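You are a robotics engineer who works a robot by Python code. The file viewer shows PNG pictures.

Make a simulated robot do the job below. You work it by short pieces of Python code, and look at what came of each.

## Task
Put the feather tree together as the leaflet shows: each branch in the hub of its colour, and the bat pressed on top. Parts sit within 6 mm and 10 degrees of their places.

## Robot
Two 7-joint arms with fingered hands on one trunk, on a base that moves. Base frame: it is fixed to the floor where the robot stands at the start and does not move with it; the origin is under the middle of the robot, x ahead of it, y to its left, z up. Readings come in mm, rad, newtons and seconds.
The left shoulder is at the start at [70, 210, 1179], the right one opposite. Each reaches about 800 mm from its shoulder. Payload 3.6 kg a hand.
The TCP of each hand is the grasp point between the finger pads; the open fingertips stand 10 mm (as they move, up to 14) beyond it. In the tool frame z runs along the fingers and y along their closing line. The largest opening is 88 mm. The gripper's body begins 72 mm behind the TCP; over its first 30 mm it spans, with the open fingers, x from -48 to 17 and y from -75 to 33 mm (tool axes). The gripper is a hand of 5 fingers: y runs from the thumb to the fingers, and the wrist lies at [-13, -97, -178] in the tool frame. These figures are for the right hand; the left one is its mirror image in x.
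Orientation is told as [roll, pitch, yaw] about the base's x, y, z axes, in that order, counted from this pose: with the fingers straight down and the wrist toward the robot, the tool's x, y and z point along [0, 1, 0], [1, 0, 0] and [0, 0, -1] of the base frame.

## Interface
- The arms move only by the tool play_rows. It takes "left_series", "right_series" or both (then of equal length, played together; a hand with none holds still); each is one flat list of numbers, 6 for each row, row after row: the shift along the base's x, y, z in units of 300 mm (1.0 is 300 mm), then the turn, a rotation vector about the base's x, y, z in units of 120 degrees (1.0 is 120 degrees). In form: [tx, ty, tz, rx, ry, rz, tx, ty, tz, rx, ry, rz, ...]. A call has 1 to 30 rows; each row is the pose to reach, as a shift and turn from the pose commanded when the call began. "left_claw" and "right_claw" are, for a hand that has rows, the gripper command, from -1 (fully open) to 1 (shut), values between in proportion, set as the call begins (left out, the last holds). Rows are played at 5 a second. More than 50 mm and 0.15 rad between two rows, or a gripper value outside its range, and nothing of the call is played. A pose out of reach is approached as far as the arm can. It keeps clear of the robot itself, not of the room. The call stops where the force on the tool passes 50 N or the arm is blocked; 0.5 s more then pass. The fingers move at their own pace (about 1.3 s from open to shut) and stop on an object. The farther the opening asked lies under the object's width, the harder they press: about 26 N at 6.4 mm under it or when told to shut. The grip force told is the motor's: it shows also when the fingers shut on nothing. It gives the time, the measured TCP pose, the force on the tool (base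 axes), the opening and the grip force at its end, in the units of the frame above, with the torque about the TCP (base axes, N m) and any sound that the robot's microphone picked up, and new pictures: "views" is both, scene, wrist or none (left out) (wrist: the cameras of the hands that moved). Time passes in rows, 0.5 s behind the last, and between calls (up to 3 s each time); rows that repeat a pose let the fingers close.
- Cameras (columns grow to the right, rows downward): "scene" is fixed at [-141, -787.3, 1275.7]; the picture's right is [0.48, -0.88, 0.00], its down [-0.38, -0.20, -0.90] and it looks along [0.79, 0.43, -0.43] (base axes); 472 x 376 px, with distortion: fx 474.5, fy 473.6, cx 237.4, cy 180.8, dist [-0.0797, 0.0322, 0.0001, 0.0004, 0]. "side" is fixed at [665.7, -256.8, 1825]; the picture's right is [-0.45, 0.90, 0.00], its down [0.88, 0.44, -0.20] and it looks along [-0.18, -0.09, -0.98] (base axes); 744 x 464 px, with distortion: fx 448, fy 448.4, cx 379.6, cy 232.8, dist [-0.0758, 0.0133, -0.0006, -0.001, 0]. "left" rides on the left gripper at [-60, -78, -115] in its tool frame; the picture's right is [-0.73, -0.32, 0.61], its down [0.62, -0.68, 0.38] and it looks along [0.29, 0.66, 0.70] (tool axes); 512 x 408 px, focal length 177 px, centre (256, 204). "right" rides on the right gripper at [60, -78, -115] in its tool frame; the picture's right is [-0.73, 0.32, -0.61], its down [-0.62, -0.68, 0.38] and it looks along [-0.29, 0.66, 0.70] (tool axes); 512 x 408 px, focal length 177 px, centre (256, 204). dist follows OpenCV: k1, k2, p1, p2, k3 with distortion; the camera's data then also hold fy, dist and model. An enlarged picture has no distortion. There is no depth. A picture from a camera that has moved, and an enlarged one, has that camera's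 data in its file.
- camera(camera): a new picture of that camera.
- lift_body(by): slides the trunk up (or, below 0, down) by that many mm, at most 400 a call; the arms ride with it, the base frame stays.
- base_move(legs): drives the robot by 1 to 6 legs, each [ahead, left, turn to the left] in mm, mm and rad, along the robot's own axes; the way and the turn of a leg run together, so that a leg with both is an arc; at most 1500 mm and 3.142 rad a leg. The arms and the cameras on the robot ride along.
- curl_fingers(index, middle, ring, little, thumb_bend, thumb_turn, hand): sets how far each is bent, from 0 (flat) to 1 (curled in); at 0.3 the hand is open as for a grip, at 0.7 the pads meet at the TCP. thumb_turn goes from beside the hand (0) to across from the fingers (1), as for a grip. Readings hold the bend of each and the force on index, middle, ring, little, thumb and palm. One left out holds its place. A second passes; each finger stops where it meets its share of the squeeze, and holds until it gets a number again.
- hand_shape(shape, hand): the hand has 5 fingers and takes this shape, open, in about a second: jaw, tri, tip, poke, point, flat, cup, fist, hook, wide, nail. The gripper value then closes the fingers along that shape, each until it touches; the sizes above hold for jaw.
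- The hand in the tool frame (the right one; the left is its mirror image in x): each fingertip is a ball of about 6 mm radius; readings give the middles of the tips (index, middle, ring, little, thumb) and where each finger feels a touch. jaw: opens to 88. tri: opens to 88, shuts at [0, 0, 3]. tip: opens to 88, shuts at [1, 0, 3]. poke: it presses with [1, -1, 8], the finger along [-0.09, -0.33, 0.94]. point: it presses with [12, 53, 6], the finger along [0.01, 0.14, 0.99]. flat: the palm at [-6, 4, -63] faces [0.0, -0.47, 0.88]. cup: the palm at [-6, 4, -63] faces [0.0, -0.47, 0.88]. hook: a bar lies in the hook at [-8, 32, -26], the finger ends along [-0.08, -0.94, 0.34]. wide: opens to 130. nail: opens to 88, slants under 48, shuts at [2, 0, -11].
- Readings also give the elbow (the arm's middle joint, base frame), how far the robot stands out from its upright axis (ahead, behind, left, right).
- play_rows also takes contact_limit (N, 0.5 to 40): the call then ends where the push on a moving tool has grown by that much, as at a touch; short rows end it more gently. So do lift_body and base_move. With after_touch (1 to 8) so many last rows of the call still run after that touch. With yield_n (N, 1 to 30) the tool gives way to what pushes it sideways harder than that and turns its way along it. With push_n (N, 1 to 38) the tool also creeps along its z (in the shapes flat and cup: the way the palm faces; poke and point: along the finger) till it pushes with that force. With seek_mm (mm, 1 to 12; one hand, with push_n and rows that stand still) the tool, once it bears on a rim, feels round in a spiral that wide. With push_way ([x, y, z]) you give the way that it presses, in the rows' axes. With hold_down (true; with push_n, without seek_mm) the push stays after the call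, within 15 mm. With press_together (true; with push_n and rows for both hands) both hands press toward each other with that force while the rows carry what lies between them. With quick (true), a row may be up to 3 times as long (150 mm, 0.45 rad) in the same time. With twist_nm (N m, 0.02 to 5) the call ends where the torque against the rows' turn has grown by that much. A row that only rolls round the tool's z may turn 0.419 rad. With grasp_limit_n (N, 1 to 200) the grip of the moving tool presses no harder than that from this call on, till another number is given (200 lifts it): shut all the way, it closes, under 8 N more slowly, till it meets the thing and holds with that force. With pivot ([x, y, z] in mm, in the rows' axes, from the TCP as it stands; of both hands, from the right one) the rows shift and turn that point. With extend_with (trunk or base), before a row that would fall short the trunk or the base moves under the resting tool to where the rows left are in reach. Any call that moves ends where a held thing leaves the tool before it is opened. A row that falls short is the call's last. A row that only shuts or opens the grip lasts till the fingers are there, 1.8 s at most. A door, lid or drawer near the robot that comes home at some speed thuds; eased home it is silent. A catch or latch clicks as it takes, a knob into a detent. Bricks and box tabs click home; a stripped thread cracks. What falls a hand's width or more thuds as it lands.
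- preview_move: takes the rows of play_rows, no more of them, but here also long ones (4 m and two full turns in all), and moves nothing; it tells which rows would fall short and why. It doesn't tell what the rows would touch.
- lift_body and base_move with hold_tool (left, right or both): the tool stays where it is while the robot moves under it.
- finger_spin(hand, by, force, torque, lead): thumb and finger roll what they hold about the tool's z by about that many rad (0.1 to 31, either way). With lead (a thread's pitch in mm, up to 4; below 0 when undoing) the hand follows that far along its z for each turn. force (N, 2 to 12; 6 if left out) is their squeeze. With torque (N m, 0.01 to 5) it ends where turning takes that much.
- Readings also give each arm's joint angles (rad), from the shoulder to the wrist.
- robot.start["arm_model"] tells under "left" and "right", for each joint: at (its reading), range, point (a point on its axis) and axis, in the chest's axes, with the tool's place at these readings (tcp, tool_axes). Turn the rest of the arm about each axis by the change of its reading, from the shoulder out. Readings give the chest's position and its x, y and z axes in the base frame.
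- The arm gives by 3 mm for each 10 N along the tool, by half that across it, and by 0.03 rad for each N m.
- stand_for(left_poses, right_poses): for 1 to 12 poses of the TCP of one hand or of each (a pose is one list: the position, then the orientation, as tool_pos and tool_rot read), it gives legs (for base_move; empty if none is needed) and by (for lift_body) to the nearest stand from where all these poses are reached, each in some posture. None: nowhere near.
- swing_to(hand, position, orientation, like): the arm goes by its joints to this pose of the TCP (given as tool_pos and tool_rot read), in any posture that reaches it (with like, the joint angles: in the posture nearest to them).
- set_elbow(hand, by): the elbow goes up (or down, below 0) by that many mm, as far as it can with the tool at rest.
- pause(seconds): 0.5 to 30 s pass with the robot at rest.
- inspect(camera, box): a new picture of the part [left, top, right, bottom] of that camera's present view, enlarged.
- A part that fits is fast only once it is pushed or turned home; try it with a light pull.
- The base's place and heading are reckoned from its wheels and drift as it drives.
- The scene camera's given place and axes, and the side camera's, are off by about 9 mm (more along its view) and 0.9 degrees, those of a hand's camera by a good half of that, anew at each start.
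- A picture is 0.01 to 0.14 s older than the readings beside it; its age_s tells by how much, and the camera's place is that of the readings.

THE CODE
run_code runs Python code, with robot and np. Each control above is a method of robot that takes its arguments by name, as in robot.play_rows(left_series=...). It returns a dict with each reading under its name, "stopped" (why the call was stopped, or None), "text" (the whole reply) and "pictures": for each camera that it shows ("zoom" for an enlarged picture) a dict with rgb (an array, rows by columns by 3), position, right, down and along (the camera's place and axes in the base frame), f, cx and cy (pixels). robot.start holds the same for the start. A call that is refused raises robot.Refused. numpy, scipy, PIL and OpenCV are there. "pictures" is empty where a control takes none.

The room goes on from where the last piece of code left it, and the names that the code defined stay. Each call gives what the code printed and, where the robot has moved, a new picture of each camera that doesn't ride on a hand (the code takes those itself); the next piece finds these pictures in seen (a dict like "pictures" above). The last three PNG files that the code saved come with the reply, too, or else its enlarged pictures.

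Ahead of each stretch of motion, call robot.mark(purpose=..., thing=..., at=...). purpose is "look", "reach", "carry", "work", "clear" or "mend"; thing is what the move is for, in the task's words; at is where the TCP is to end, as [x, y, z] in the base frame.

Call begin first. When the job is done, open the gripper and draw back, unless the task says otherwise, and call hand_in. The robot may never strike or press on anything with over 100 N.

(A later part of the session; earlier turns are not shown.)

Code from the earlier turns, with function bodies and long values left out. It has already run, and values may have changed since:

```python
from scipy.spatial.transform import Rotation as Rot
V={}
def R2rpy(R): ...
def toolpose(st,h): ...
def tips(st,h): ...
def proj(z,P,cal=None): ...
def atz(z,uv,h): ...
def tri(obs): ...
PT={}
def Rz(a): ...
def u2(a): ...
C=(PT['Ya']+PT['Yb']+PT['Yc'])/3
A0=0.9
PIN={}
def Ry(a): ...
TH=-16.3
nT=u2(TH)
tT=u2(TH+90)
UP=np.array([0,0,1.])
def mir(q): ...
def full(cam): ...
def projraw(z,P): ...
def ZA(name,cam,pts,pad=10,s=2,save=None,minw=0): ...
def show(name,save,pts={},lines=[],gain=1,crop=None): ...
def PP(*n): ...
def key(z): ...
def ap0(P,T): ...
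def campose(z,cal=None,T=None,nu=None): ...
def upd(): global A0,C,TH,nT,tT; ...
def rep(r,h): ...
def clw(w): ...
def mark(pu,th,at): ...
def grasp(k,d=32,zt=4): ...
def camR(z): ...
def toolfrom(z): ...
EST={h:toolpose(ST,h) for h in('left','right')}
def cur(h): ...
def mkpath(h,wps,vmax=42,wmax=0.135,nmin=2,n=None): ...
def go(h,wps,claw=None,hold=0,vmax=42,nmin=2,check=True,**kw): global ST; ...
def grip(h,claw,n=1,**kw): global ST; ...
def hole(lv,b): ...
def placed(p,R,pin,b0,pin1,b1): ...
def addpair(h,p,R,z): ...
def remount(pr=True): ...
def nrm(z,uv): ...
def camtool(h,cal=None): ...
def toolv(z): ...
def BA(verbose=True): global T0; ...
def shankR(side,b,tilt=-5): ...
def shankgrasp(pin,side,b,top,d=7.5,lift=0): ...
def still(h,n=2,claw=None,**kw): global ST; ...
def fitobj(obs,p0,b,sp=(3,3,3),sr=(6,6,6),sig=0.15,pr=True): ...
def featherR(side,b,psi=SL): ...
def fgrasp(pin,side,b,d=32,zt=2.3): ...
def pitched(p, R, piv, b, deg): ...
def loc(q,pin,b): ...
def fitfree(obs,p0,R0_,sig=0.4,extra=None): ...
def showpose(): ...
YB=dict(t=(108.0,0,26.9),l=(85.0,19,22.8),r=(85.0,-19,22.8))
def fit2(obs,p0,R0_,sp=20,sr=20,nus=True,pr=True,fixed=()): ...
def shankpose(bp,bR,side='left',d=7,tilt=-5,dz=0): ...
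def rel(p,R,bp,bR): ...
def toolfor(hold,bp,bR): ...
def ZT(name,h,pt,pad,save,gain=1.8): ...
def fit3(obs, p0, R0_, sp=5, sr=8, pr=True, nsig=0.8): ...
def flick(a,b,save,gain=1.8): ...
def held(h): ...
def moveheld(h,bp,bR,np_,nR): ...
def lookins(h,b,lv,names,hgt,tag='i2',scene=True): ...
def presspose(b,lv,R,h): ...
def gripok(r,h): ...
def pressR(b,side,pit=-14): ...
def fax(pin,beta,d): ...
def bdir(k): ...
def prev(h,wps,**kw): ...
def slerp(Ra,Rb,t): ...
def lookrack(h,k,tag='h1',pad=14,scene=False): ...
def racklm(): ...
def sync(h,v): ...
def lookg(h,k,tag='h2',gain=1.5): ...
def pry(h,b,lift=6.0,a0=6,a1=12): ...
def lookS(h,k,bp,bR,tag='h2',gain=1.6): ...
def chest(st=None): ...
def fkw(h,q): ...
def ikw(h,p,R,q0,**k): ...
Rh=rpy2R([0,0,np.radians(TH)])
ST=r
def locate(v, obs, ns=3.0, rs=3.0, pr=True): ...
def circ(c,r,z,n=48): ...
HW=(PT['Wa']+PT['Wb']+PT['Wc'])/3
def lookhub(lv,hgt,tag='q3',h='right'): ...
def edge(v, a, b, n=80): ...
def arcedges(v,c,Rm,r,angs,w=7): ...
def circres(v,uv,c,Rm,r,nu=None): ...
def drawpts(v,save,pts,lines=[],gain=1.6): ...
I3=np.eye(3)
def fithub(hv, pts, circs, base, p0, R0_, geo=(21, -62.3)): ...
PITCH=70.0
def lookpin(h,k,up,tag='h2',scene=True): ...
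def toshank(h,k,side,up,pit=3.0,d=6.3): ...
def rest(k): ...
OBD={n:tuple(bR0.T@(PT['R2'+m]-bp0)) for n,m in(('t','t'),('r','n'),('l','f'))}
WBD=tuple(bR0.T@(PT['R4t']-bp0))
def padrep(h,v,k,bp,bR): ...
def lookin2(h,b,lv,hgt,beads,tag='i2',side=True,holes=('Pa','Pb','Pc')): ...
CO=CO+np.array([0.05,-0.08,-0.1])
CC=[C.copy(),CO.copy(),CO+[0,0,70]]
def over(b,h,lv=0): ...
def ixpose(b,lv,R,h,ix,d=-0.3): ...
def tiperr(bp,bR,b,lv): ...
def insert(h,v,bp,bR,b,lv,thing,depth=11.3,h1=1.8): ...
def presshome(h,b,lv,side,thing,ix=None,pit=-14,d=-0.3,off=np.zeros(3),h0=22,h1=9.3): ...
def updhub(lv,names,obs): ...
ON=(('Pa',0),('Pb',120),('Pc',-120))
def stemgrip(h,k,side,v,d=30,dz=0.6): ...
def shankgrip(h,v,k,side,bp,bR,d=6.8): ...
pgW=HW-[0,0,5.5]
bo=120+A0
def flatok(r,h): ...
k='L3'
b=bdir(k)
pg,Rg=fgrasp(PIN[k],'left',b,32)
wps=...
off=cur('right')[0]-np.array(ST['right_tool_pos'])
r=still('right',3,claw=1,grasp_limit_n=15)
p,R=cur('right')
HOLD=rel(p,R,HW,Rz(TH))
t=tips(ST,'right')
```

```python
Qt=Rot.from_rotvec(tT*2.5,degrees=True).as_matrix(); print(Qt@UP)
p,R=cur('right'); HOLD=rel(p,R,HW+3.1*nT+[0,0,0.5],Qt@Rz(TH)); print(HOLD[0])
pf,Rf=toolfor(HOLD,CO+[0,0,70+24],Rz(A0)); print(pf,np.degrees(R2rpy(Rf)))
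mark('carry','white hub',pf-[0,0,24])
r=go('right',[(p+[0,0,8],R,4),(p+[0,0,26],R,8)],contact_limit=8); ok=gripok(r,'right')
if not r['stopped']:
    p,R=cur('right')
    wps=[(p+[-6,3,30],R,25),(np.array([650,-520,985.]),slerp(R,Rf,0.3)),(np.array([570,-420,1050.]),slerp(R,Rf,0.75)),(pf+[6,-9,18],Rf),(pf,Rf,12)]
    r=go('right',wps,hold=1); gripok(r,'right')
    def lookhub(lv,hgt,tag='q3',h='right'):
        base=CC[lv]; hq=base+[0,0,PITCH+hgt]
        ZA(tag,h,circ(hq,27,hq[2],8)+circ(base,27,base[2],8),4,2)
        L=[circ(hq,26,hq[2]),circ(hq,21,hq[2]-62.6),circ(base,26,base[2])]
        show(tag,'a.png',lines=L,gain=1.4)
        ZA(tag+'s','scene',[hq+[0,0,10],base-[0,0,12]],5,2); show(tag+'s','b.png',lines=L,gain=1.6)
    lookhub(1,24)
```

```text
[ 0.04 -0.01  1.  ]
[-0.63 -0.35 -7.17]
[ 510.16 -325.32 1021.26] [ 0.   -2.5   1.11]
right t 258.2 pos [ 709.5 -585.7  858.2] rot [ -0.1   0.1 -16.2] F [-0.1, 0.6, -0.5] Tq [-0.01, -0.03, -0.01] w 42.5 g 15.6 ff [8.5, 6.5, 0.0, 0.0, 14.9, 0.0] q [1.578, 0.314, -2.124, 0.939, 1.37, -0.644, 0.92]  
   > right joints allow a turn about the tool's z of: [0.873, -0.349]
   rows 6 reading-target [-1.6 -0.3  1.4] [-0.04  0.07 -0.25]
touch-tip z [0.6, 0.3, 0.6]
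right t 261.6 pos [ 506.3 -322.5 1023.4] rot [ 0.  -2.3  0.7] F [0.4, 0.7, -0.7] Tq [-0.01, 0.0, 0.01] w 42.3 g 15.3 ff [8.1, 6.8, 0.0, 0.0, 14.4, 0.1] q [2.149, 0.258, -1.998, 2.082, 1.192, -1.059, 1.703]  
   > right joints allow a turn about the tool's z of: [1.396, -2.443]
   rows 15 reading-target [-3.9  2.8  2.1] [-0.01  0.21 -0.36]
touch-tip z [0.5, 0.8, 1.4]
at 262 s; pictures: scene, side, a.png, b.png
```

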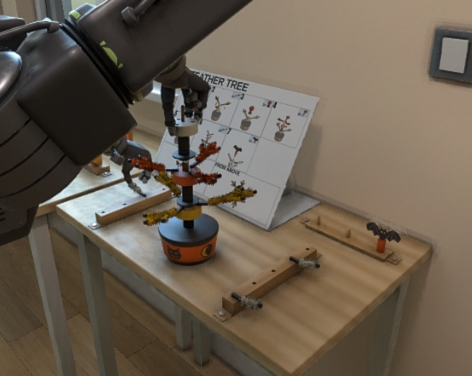

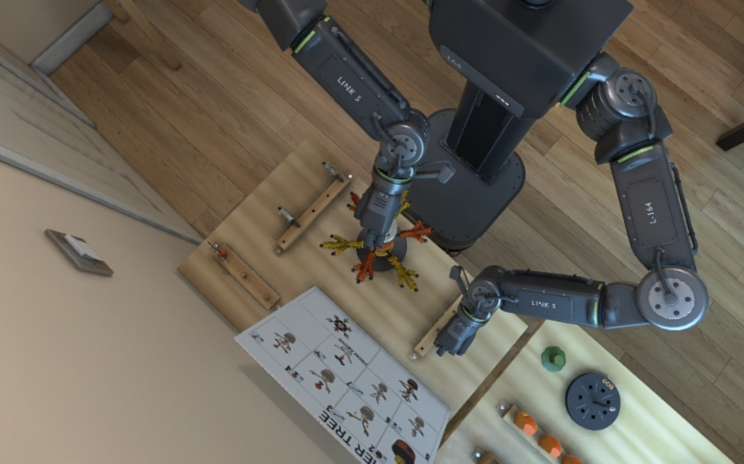

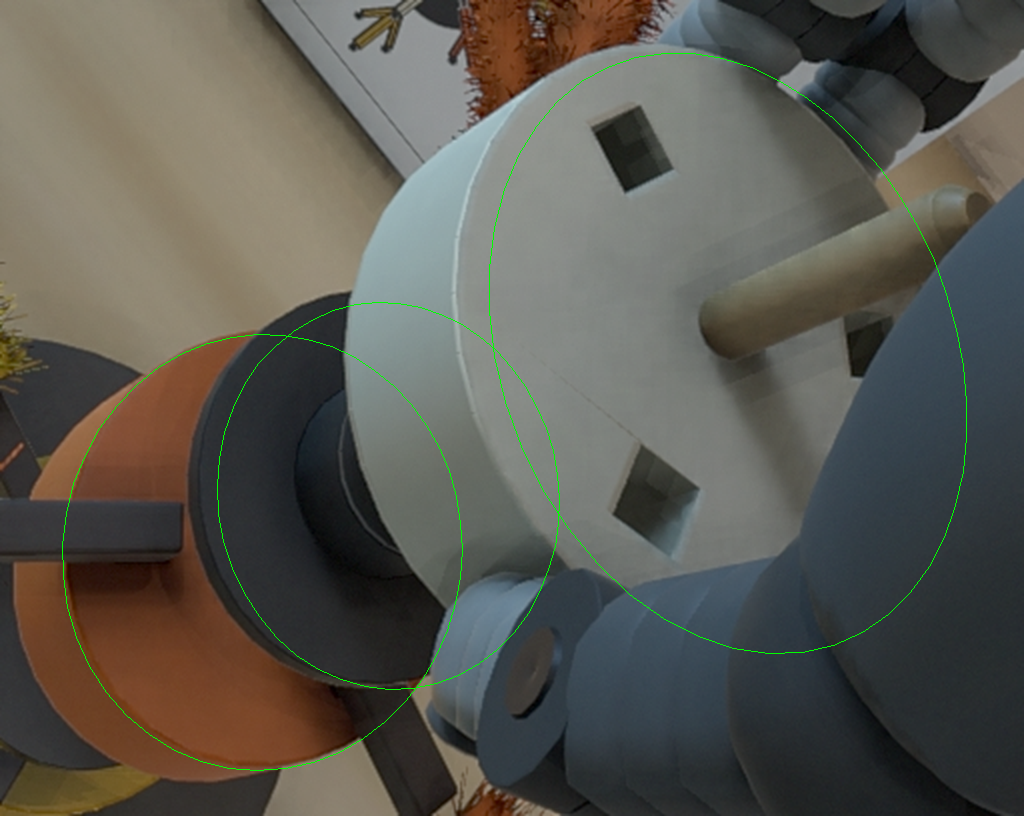

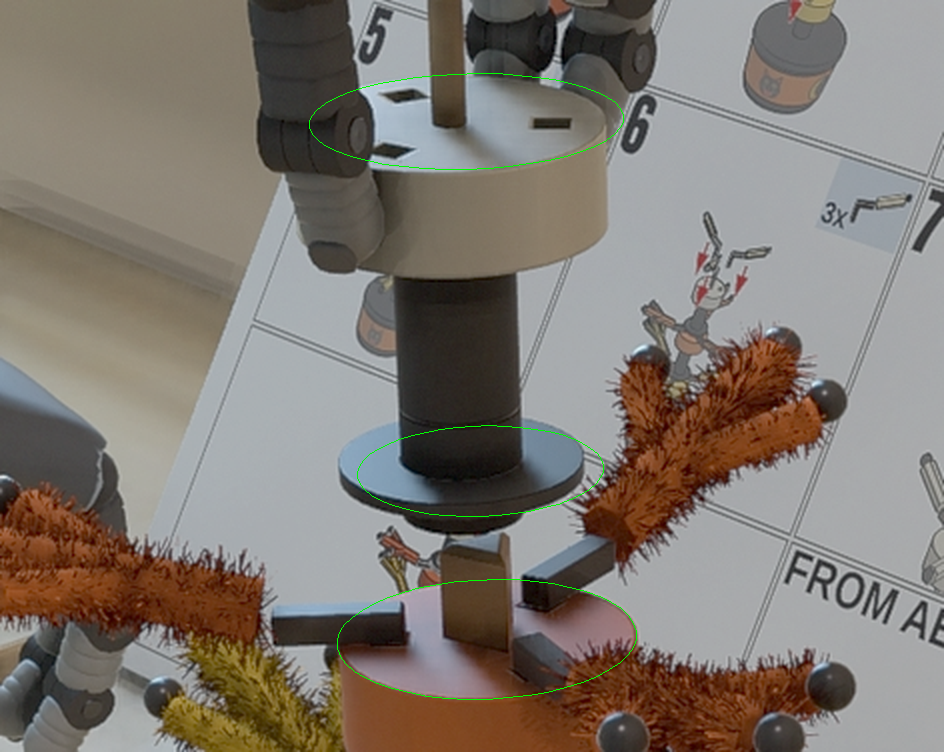

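```python
WM={'Wa':(-17,0,0),'Wb':(8.5,-14.72,0),'Wc':(8.5,14.72,0)}
pts=[('q3',WM['Wc'],(634.5,149)),('q3',WM['Wa'],(657.5,500.5)),('q3s',WM['Wc'],(402,96)),('q3s',WM['Wb'],(551,123)),('q3s',WM['Wa'],(390,150))]
eY=arcedges('q3',CO,I3,26,[135,145,155,165,175,185,195,205,215],5)
eF=[edge('q3',a,c) for a,c in(((182,480),(194,480)),((193,575),(207,569)),((232,641),(243,630)),((297,686),(303,672)),((380,695),(380,682)))]
eG=[edge('q3',a,c) for a,c in(((318,290),(322,303)),((252,328),(260,338)))]
eT=[edge('q3',a,c) for a,c in(((640,36),(640,50)),((556,62),(564,74)),((600,42),(603,56)))]
sF=[edge('q3s',a,c) for a,c in(((333,472),(345,472)),((590,466),(579,466)),((380,512),(384,499)),((545,509),(541,496)),((360,500),(367,490)),((570,494),(563,485)))]
sY=arcedges('q3s',CO,I3,26,[130,150,170,190,210,310,325],4)
drawpts('q3','a.png',eY+eF+eG+eT); drawpts('q3s','b.png',sF+sY)
circs=[('q3','base',eY+[(245,331)]),('q3','flb',eF),('q3','flt',eG),('q3','top',eT),('q3s','flb',sF),('q3s','base',sY)]
hp,hR,B=fithub('q3',pts,circs,CO,CO+[-2,2.5,PITCH+24],Rz(A0),geo=(20.96,-62.6))
```

```text
top-base [-1.74  2.67 93.49] foot-base [-1.65  2.93 23.49] ypr [ 0.62 -0.07  0.21] base shift [ 0.12 -0.04  0.1 ] geo [-0.03 -0.01] sd [0.45 0.32 0.21 0.18 0.22 0.54] 
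 res [-0.9 -0.2  0.4  0.5  1.8 -0.3 -0.1 -0.2 -0.1  0.3 -0.5 -0.3  0.9  0.4  0.3 -0.2 -0.3  2.6 -0.8  0.6 -0.2 -0.2  0.3  0.8 -1.2 -0.1 -0.2  0.3 -0.2
 -0.1  0.5  0.1  0.2  0.7 -8.2  0.3 -1.  -1.2 -0.4  0.5 -0.1 -0.3 -0.7]
at 262 s; pictures: a.png, b.png
```

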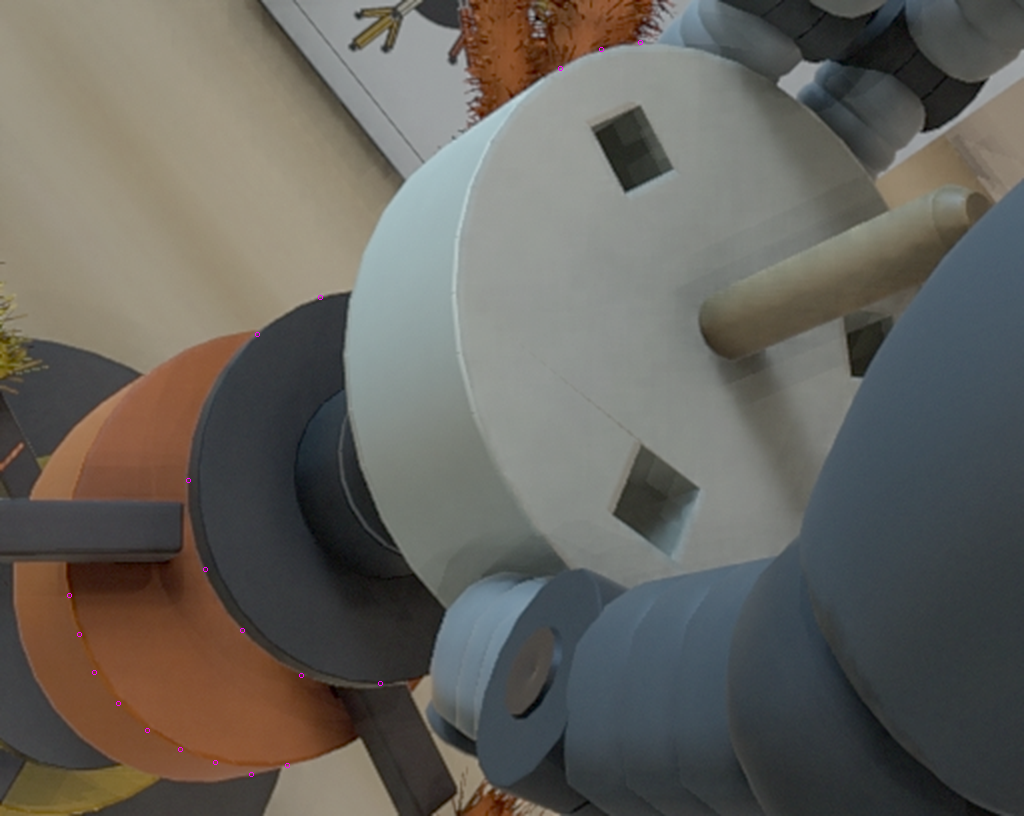

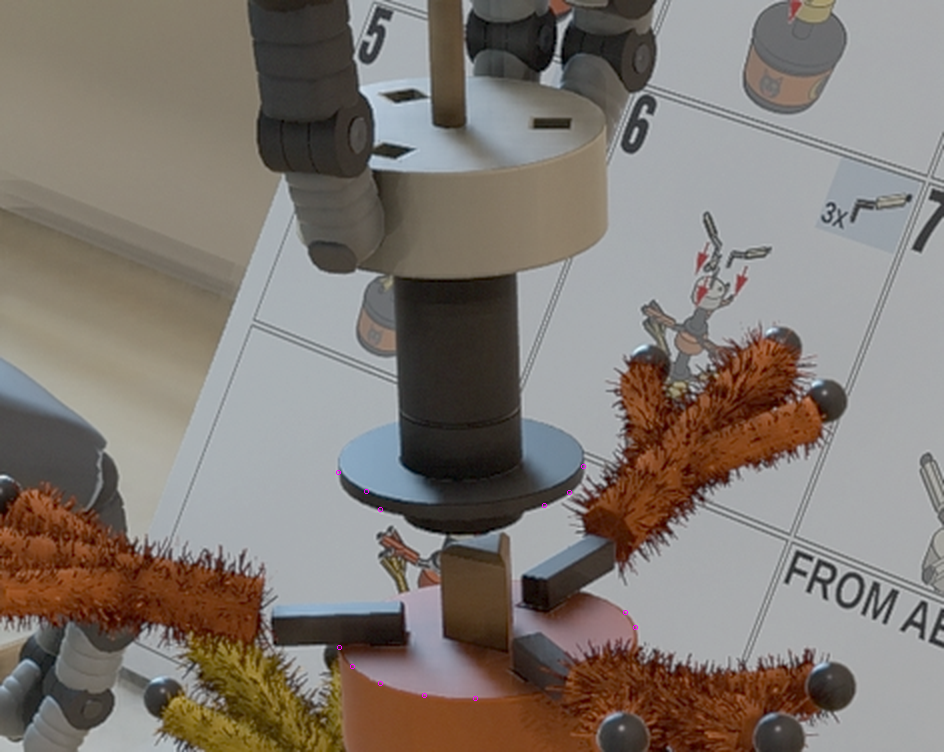

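```python
sync('right','q3')
p1,R1=moveheld('right',hp,hR,B+[0,0,PITCH+18.5],Rz(A0)); p2=p1-[0,0,20.3]
mark('carry','white hub',p2)
r=go('right',[(p1,R1,2.2),(p2,R1,3.5)],contact_limit=5); gripok(r,'right')
lookhub(1,0,'q4')
```

```text
right t 264.0 pos [ 508.1 -326.5  999.9] rot [-0.1 -2.2  1.3] F [-0.5, 0.1, 0.7] Tq [0.02, -0.01, 0.03] w 42.3 g 14.8 ff [8.3, 7.1, 0.0, 0.0, 14.7, 0.0] q [2.094, 0.258, -2.032, 2.087, 1.112, -1.049, 1.731]  
   > right joints allow a turn about the tool's z of: [1.396, -0.698]
   rows 11 reading-target [-1.4 -0.5  3.6] [ 0.14  0.19 -0.43]
touch-tip z [0.5, 0.8, 1.2]
at 264 s; pictures: scene, side, a.png, b.png
```

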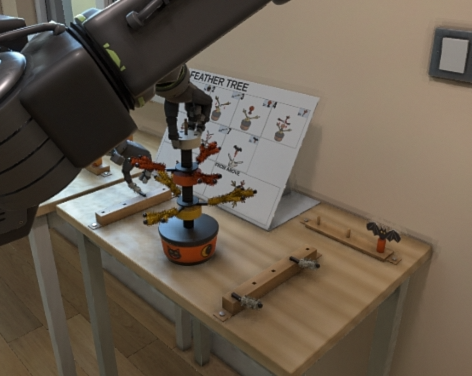

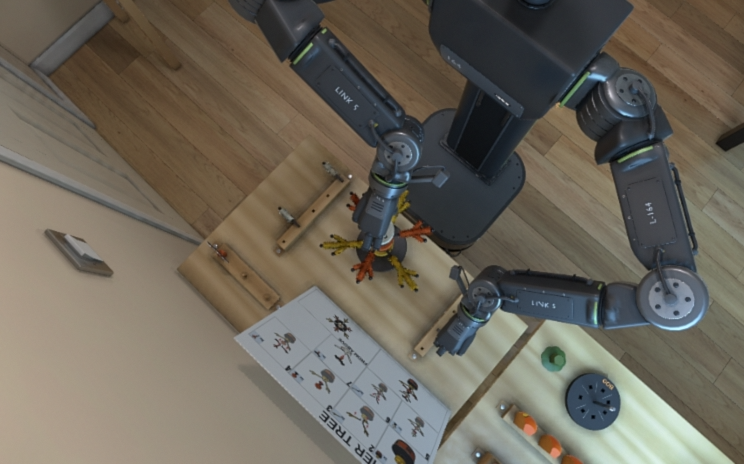

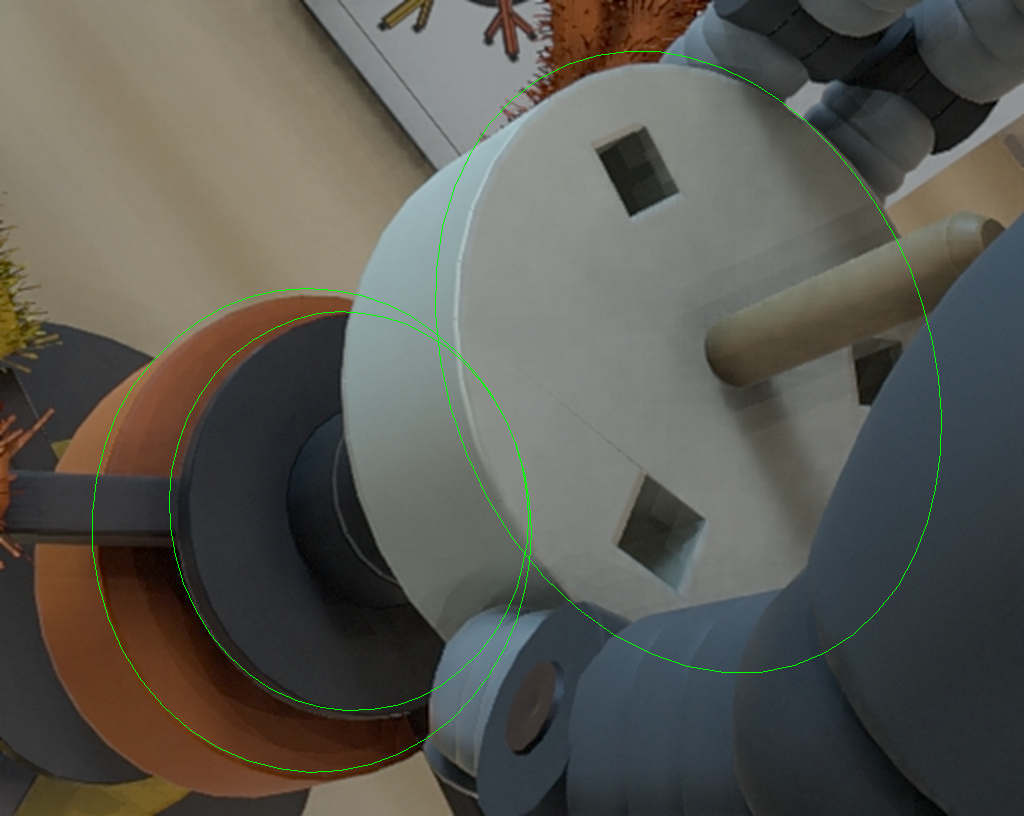

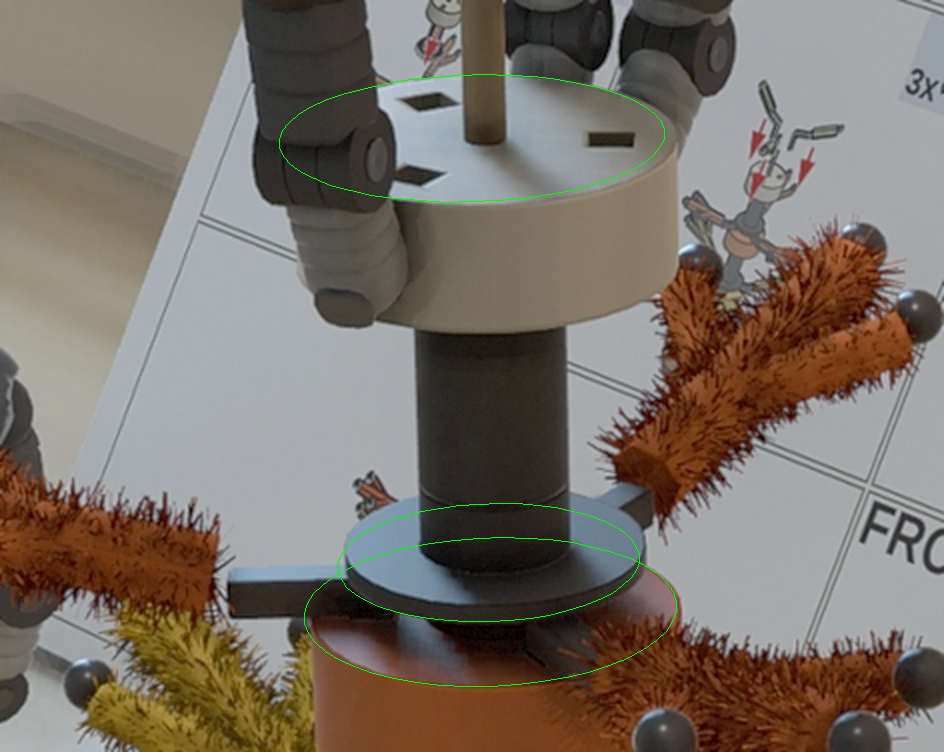

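```python
def camworld(h,p=None,R=None):
    if p is None: p,R=toolpose(ST,h)
    t,Rm=camtool(h); return p+R@t,R@Rm
def boxlines(c,Rc,lo,hi):
    import itertools
    Vx=[c+Rc@np.array(v) for v in itertools.product(*zip(lo,hi))]
    return [[Vx[i],Vx[j]] for i in range(8) for j in range(i+1,8) if bin(i^j).count('1')==1]
c,Rc=camworld('right'); ZA('hsR','side',[c+[45,45,0],c-[45,45,0],c+[45,-45,0],c-[45,-45,0]],2,1); show('hsR','a.png',{'o':c},lines=boxlines(c,Rc,(-20,-12,-25),(20,12,0)),gain=1.6)
c,Rc=camworld('left'); ZA('hsL','side',[c+[45,45,0],c-[45,45,0],c+[45,-45,0],c-[45,-45,0]],2,1); show('hsL','b.png',{'o':c},lines=boxlines(c,Rc,(-20,-12,-25),(20,12,0)),gain=1.6)
ZA('hsLs','scene',[c+[0,0,70],c-[0,0,70]],4,2); show('hsLs','c.png',{'o':c},lines=boxlines(c,Rc,(-20,-12,-25),(20,12,0)),gain=1.6)
```

```text
at 264 s; pictures: a.png, b.png, c.png
```

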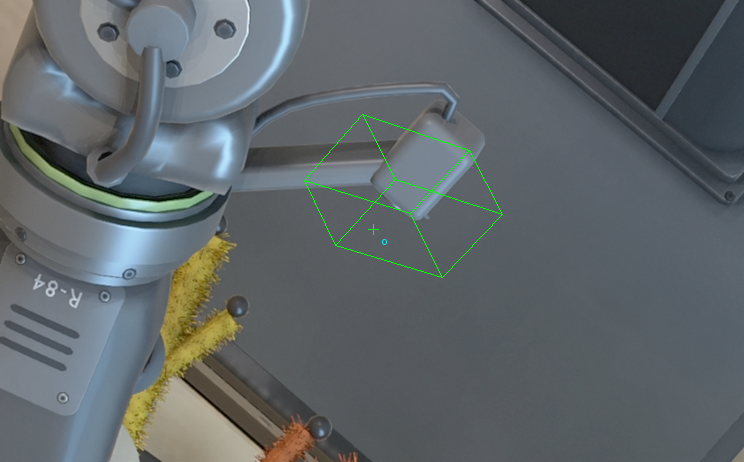

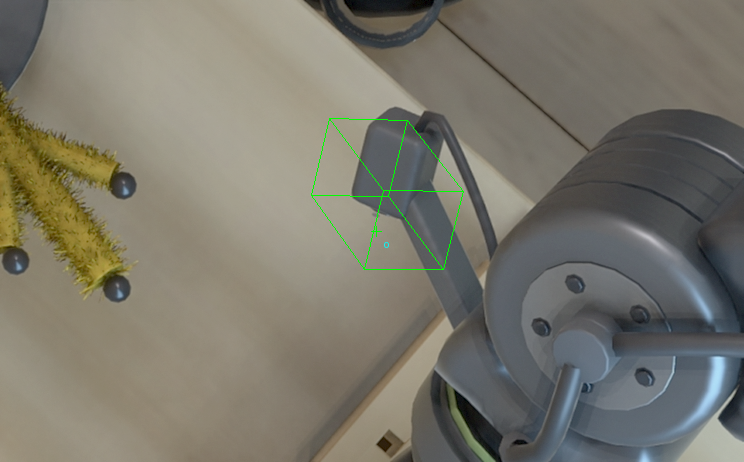

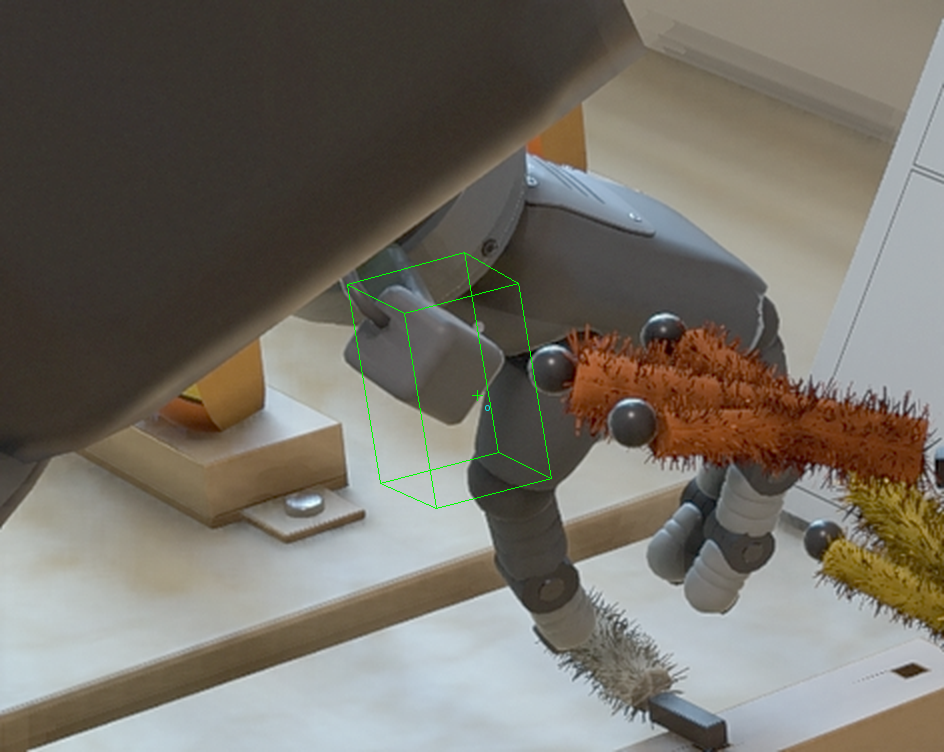

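```python
pL,RL=toolpose(ST,'left'); hc=RL.T@(tri([('hsL',(396,163)),('hsLs',(422,355))])-pL); print('housing (left tool)',hc)
hcR=hc*[-1,1,1]; pR,RR=toolpose(ST,'right'); print(proj(V['hsR'],pR+RR@hcR))
def handpts(h,p,R):
    m=np.array([1 if h=='right' else -1,1,1]); S=[(hcR,18,'cam'),(hcR+[4,-8,-16],6,'cable')]
    S+=[(hcR+t*(np.array([15,-62,-122])-hcR),7,'bracket') for t in(.35,.6,.85)]
    S+=[(np.array([-13,-55,-105])+t*np.array([0,-42,-73]),40+12*t,'wrist') for t in(0,.33,.66,1)]
    S+=[(np.array([x,y,z]),24,'palm') for x in(-26,-2) for y,z in((-25,-75),(8,-68))]
    S+=[(np.array([x,y,z]),10,'finger') for x,y,z in((7,28,-38),(-7,28,-38),(0,-30,-28),(-21,10,-42),(-31,10,-48),(7,22,-15),(-7,22,-15),(0,-20,-12))]
    return np.array([p+R@(s[0]*m) for s in S]),np.array([s[1] for s in S],float),[s[2] for s in S]
def treepts(levels):
    P=[];r=[];n=[]
    for lv,angs in levels.items():
        c=CC[lv]; beads={0:[YB['t'],YB['l'],YB['r']],1:list(OBD.values()),2:[WBD]}[lv]
        for z in(-9,-35,-60): P.append(c+[0,0,z]); r.append(27 if z!=-35 else 12); n.append('hub%d'%lv)
        for a in angs:
            o=c+17*u2(A0+a)+3.4*UP; Rb=Rz(A0+a)@Ry(1.5)
            for i,e in enumerate(beads):
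                s=np.array([21.5,0,3]) if i==0 else np.array([0.45*beads[0][0],0,0.4*beads[0][2]])
                for t in np.linspace(0,1,9): P.append(o+Rb@(s+t*(np.array(e)-s))); r.append(6 if t<1 else 4.5); n.append('L%d_%d'%(lv,a))
    if 2 in levels: P.append(CC[2]+[0,0,25]); r.append(5); n.append('peg')
    return np.array(P),np.array(r,float),n
LEV={0:[180,60,-60],1:[0,120,-120],2:[]}
def clearance(h,p,R,elbow=None):
    A,ra,na=handpts(h,p,R)
    if elbow is not None:
        w=A[8]; A=np.vstack([A]+[w+t*(elbow-w) for t in np.linspace(0.1,1,10)]); ra=np.r_[ra,[48]*10]; na=na+['forearm']*10
    Bp,rb,nb=treepts(LEV); D=np.linalg.norm(A[:,None]-Bp[None],axis=2)-ra[:,None]-rb[None]; i,j=np.unravel_index(D.argmin(),D.shape); return round(D[i,j],1),na[i],nb[j]
def pathclear(h,wps,p0=None,R0=None):
    sv=EST[h]
    if p0 is not None: EST[h]=(p0,R0)
    p0,R0=EST[h]; Y=mkpath(h,wps,vmax=12); EST[h]=sv; out=[]
    for y in Y:
        p=p0+300*y[:3]; R=Rot.from_rotvec(y[3:]*np.radians(120)).as_matrix()@R0; out.append(clearance(h,p,R)+(p.round(0).tolist(),))
    return sorted(out)[0]
k='R4'; b=bdir(k); pg,Rg=fgrasp(PIN[k],'right',b,32)
bp0,bR0=rest(k); ps,Rs=shankpose(bp0+[0,0,8],Rz(b)@Ry(4),'right',5.8,-4)
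for nm,p,R in(('hover',pg-22*Rg[:,2],Rg),('hover out',pg-22*Rg[:,2]+25*u2(b),Rg),('grasp',pg,Rg),('shank',ps,Rs),('lift',ps+[0,0,14],Rs),('lift30',ps+[0,0,30],Rs),('lift50',ps+[0,0,50],Rs),('lift50 out',ps+[0,0,50]+15*u2(b),Rs)):
    print(nm,clearance('right',p,R),(p+R@hcR).round(0))
```

```text
housing (left tool) [ -64.46  -88.33 -132.15]
[436.39 163.52]
hover (np.float64(9.5), 'cable', 'L1_-120') [ 470. -436.  925.]
hover out (np.float64(28.3), 'cable', 'L1_-120') [ 463. -460.  925.]
grasp (np.float64(30.7), 'cable', 'L1_-120') [ 470. -441.  904.]
shank (np.float64(21.3), 'cable', 'L1_-120') [ 468. -450.  928.]
lift (np.float64(15.5), 'cam', 'L1_-120') [ 468. -450.  942.]
lift30 (np.float64(13.1), 'cam', 'L1_-120') [ 468. -450.  958.]
lift50 (np.float64(19.4), 'cam', 'L1_-120') [ 468. -450.  978.]
lift50 out (np.float64(31.6), 'cam', 'L1_-120') [ 464. -464.  978.]
at 264 s; pictures: none, as the robot has not moved
```

```python
p,R=cur('right'); hov=pg-17*Rg[:,2]+16*u2(b)
w1=[(p+[0,0,1.5],R,1.0),(p+[0,0,52],R,24)]
w2=[(np.array([528,-470,1030.]),slerp(R,Rg,0.5)),(np.array([530,-588,915.]),Rg),(hov,Rg,22)]
print(pathclear('right',w2,p+[0,0,52],R))
cl=pathclear('right',w2,p+[0,0,52],R)[0]
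if cl>15:
    mark('clear','white hub',p+[0,0,52])
    r=go('right',w1,claw=clw(64))
    mark('reach','white branch',pg)
    r=go('right',w2,claw=clw(22),hold=1)
    lookrack('right','R4',tag='u1')
    for n,a in(('Qa',180),('Qb',-60),('Qc',60)): PT[n]=CC[2]+17*u2(A0+a)
    WN=(('Qa',180),('Qb',-60),('Qc',60))
    def lookW():
        ZA('scW','scene',[CC[2]+[0,0,35],CC[2]-[0,0,75]],6,2); show('scW','b.png',{n:PT[n] for n,_ in WN},gain=1.5)
        ZA('sdW','side',[CC[2]+45*u2(a) for a in(0,90,180,270)],4,1); show('sdW','c.png',{n:PT[n] for n,_ in WN},gain=1.0)
    lookW()
```

```text
(np.float64(21.6), 'finger', 'peg', [511.0, -334.0, 1048.0])
right t 266.7 pos [ 505.  -325.2 1051. ] rot [-0.1 -2.3  1.4] F [0.2, -0.5, 0.2] Tq [-0.02, 0.02, -0.04] w 64.4 g 0.1 ff [0.1, 0.1, 0.0, 0.0, 0.0, 0.0] q [2.197, 0.288, -1.958, 2.07, 1.283, -1.065, 1.621]  
   > right joints allow a turn about the tool's z of: [1.222, -2.269]
   rows 6 reading-target [-4.5  0.8  2.7] [ 0.15  0.14 -0.32]
right t 270.0 pos [ 535.3 -566.2  813.4] rot [-12.8  -3.8 -15. ] F [0.1, 0.3, -0.2] Tq [0.04, 0.0, 0.0] w 23.2 g 0.1 ff [0.1, 0.0, 0.1, 0.0, 0.0, 0.1] q [1.574, 0.654, -2.168, 1.862, 0.538, -1.131, 1.613]  
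   > right joints allow a turn about the tool's z of: [1.222, -0.873]
   rows 16 reading-target [ 0.4 -0.3  1.4] [ 0.07  0.05 -0.03]
at 270 s; pictures: scene, side, a.png, b.png, c.png
```

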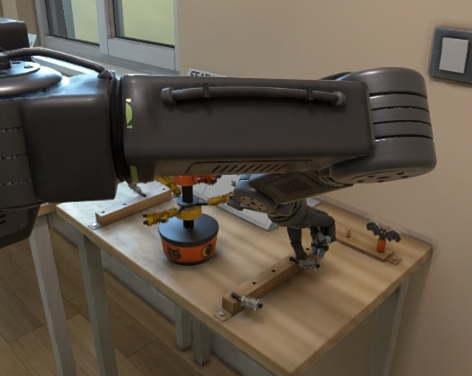

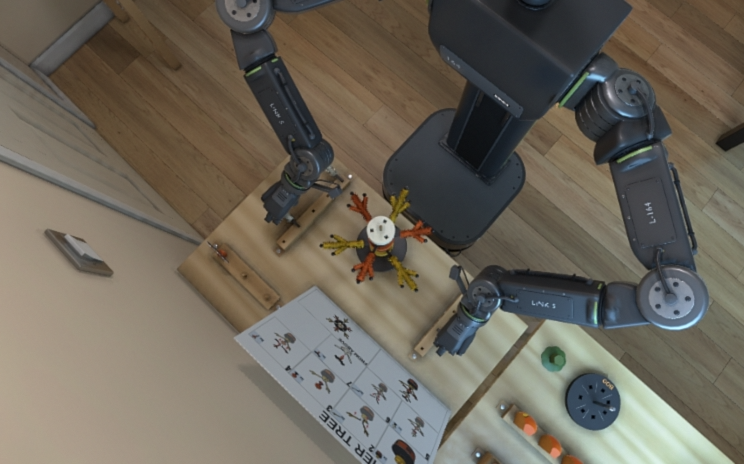

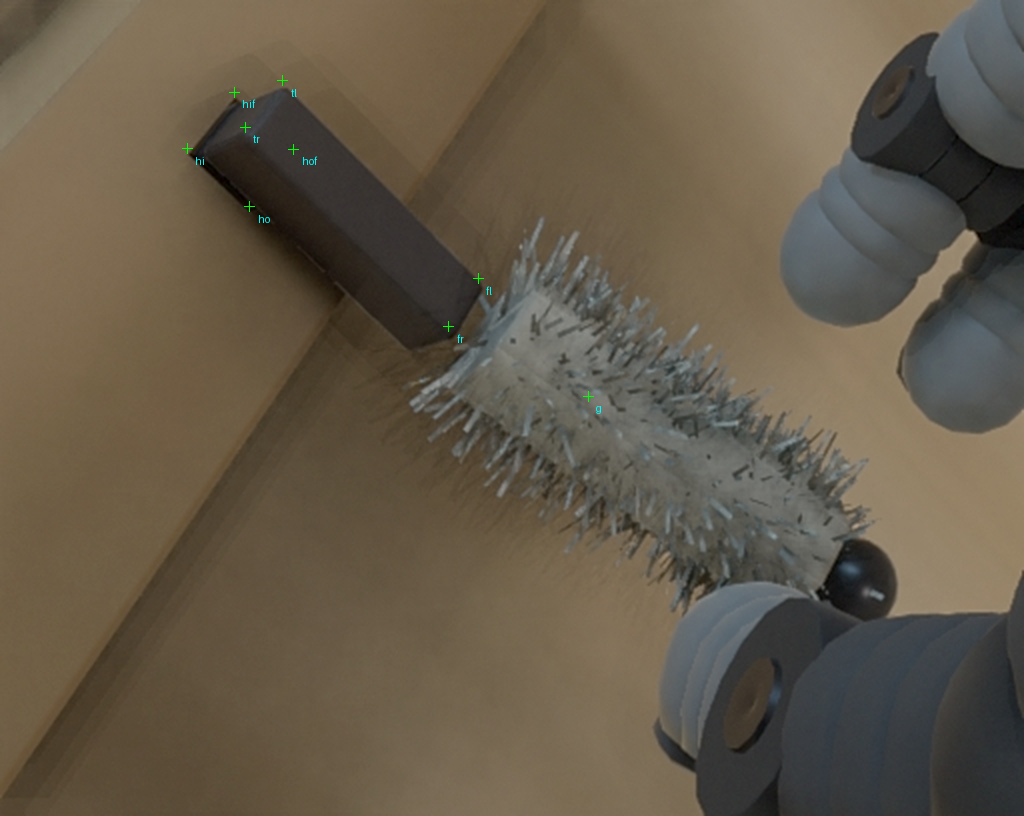

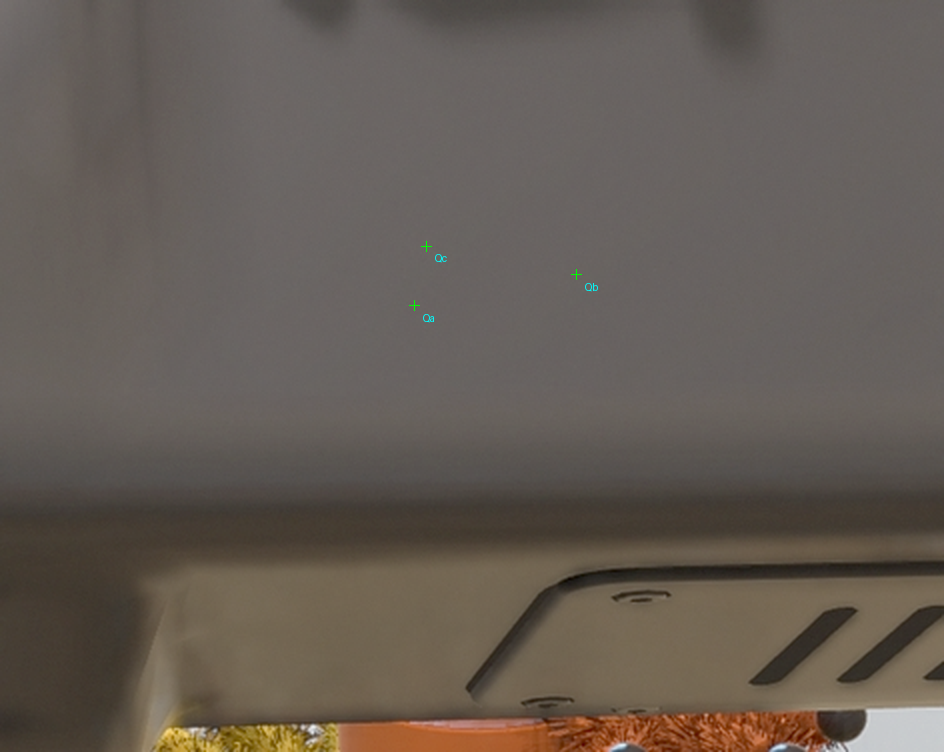

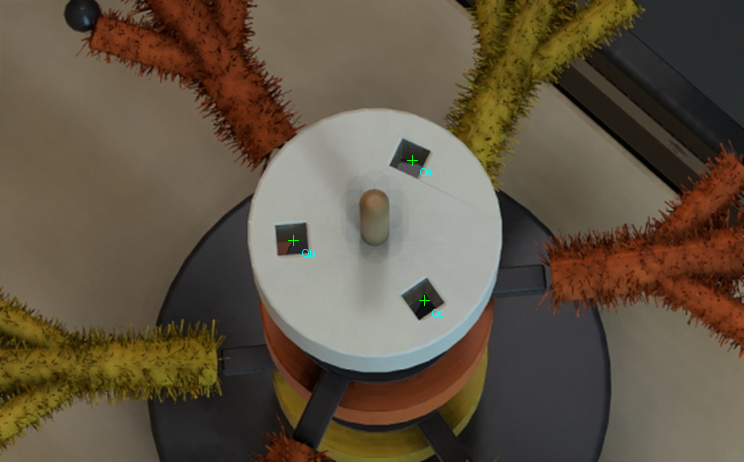

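```python
CW=np.mean([atz('sdW',uv,CC[2][2]) for uv in((411,158),(292,238),(423,298))],0); print(CW-CC[2]); CC[2]=CW.copy()
for n,a in WN: PT[n]=CW+17*u2(A0+a)
locate('u1',[('R4hi',(188,153)),('R4hif',(235,97)),('R4ho',(249,211)),('R4t',(858,579))],ns=1.2,rs=1.5)
ok=stemgrip('right','R4','right','u1',d=32,dz=0.6)
if ok:
    r=pry('right',b,lift=6.5); gripok(r,'right')
lookpin('right',k,7)
```

```text
[-0.35 -0.49  0.  ]
nu [-0.3 -0.2  0.7 -0.3 -0.1  1.1] res [ 0.2 -0.3  0.2 -0.7  0.8 -0.3 -1.2  1.3] tool [ 535.51 -567.23  811.89]
right t 271.4 pos [ 538.3 -555.8  798.5] rot [-12.8  -3.8 -14.8] F [0.4, 0.2, -0.7] Tq [0.01, 0.03, -0.01] w 19.1 g 0.1 ff [0.1, 0.1, 0.1, 0.0, 0.0, 0.0] q [1.525, 0.611, -2.155, 1.822, 0.515, -1.138, 1.635]  
   > right joints allow a turn about the tool's z of: [1.222, -0.873]
   rows 5 reading-target [-1.1 -1.4  2.4] [0.07 0.05 0.09]
landed [ 2.56 -0.18  0.89]
right t 272.6 pos [ 538.3 -552.7  796.7] rot [-12.8  -3.8 -14.8] F [-0.5, -1.1, 0.0] Tq [-0.02, 0.06, 0.01] w 10.1 g 12.5 ff [5.0, 4.4, 0.0, 0.0, 9.0, 0.0] q [1.522, 0.607, -2.154, 1.82, 0.513, -1.141, 1.637]  
   > right joints allow a turn about the tool's z of: [1.222, -0.873]
   rows 3 reading-target [-1.1  1.7  0.6] [0.07 0.05 0.09]
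[[7.1, 8.9, 2.9], [-8.4, 9.2, 3.0], [-21.3, -6.5, -49.5], [-29.3, -7.5, -54.6], [-0.3, -8.5, 0.8]] [[7.6, 4.5, 3.3], [-8.5, 5.5, 2.4], None, None, [-0.9, -5.5, 2.1]]
touch-tip z [0.4, -0.6, 1.3]
right t 274.7 pos [ 537.8 -553.6  803.6] rot [ -0.7  -3.7 -15.7] F [0.2, -0.9, -1.2] Tq [0.02, -0.01, -0.04] w 5.2 g 5.4 ff [3.4, 4.6, 0.1, 0.1, 7.1, 0.1] q [1.508, 0.731, -2.115, 1.855, 0.475, -0.949, 1.7]  
   > right joints allow a turn about the tool's z of: [2.094, -0.873]
   rows 7 reading-target [-1.4  1.4  0.9] [0.18 0.23 0.07]
touch-tip z [2.3, 0.6, 2.6]
at 275 s; pictures: scene, side, a.png, b.png
```

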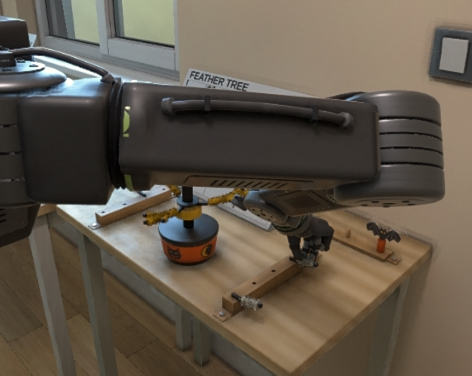

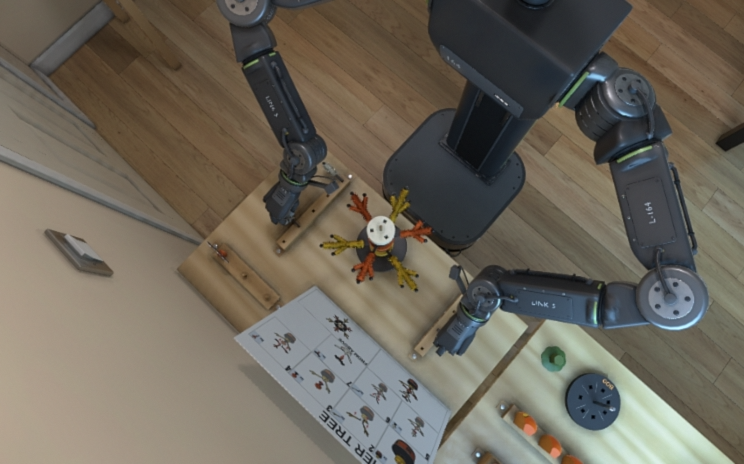

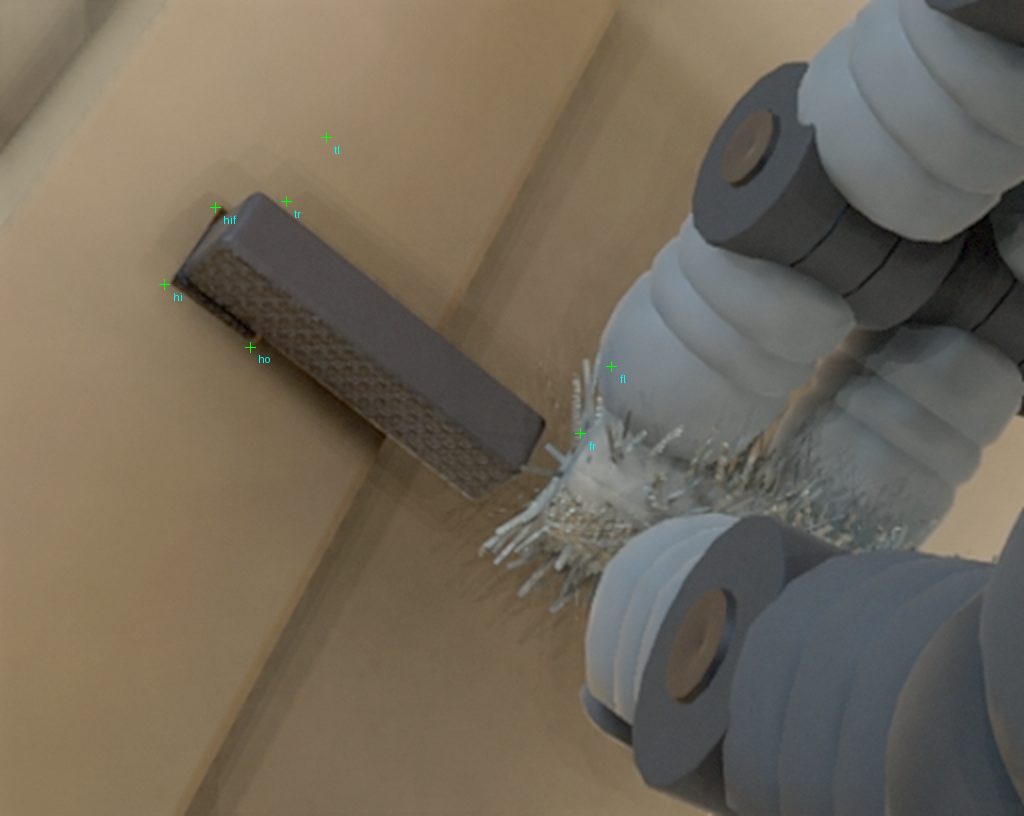

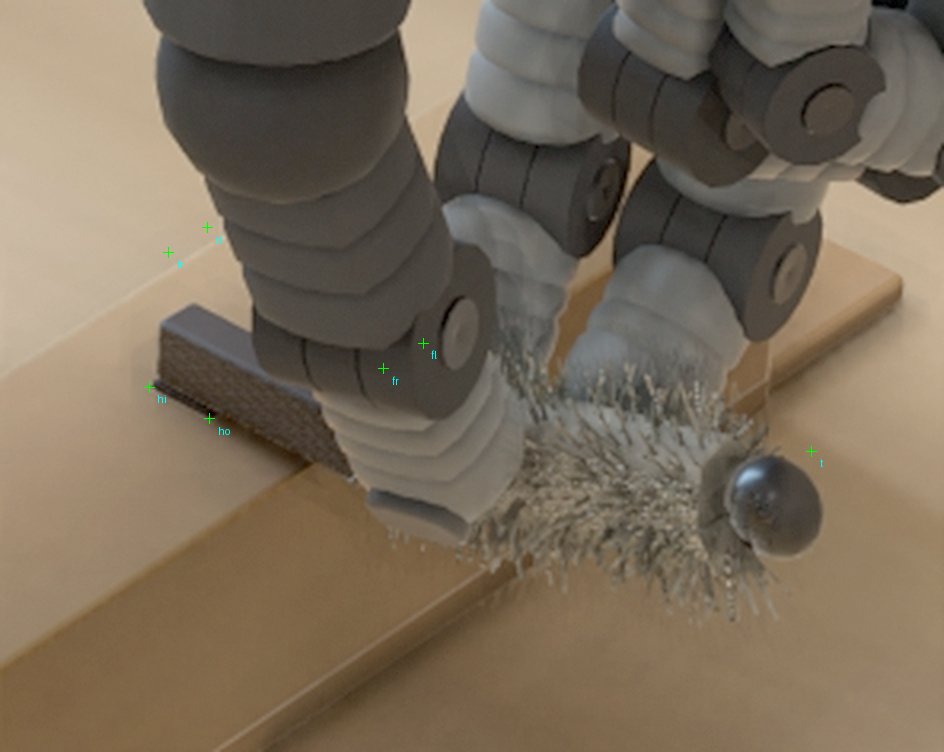

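```python
locate('h2',[('R4hi',(170,281)),('R4hif',(220,208)),('R4ho',(252,341))],ns=1.2,rs=1.5); sync('right','h2')
h='right'; off=cur(h)[0]-np.array(ST[h+'_tool_pos']); pg,Rg=fgrasp(PIN[k],'right',b,30.5); pg=pg+[0,0,-0.3]
p,R=cur(h); mark('mend','white branch',pg)
r=go(h,[(p+[0,0,0.05],R,0.05),(pg,Rg,4)],claw=clw(18),hold=1)
e=np.array(r[h+'_tool_pos'])+off-pg; print('landed',Rz(b).T@e)
lookg('right','R4')
```

```text
nu [-0.1  0.1 -0.5 -0.  -0.1 -0. ] res [-0.3  0.1 -0.3 -1.   0.6  0.9] tool [ 537.97 -553.33  801.45]
right t 277.0 pos [ 537.6 -552.4  798. ] rot [-12.6  -4.  -15. ] F [-0.5, 0.9, -0.6] Tq [-0.03, -0.02, 0.02] w 17.3 g 0.1 ff [0.0, 0.0, 0.0, 0.0, 0.1, 0.0] q [1.506, 0.602, -2.159, 1.808, 0.494, -1.133, 1.653]  
   > right joints allow a turn about the tool's z of: [1.222, -0.873]
   rows 6 reading-target [-2.2  0.6  3.1] [ 0.19 -0.16 -0.07]
landed [-0.26 -2.17  0.99]
I [24.86 12.2   4.25] above feather axis 1.0
M [39.75 13.12  8.24] above feather axis 1.6
T [ 31.7  -17.7    4.52] above feather axis -0.3
at 277 s; pictures: scene, side, a.png
```

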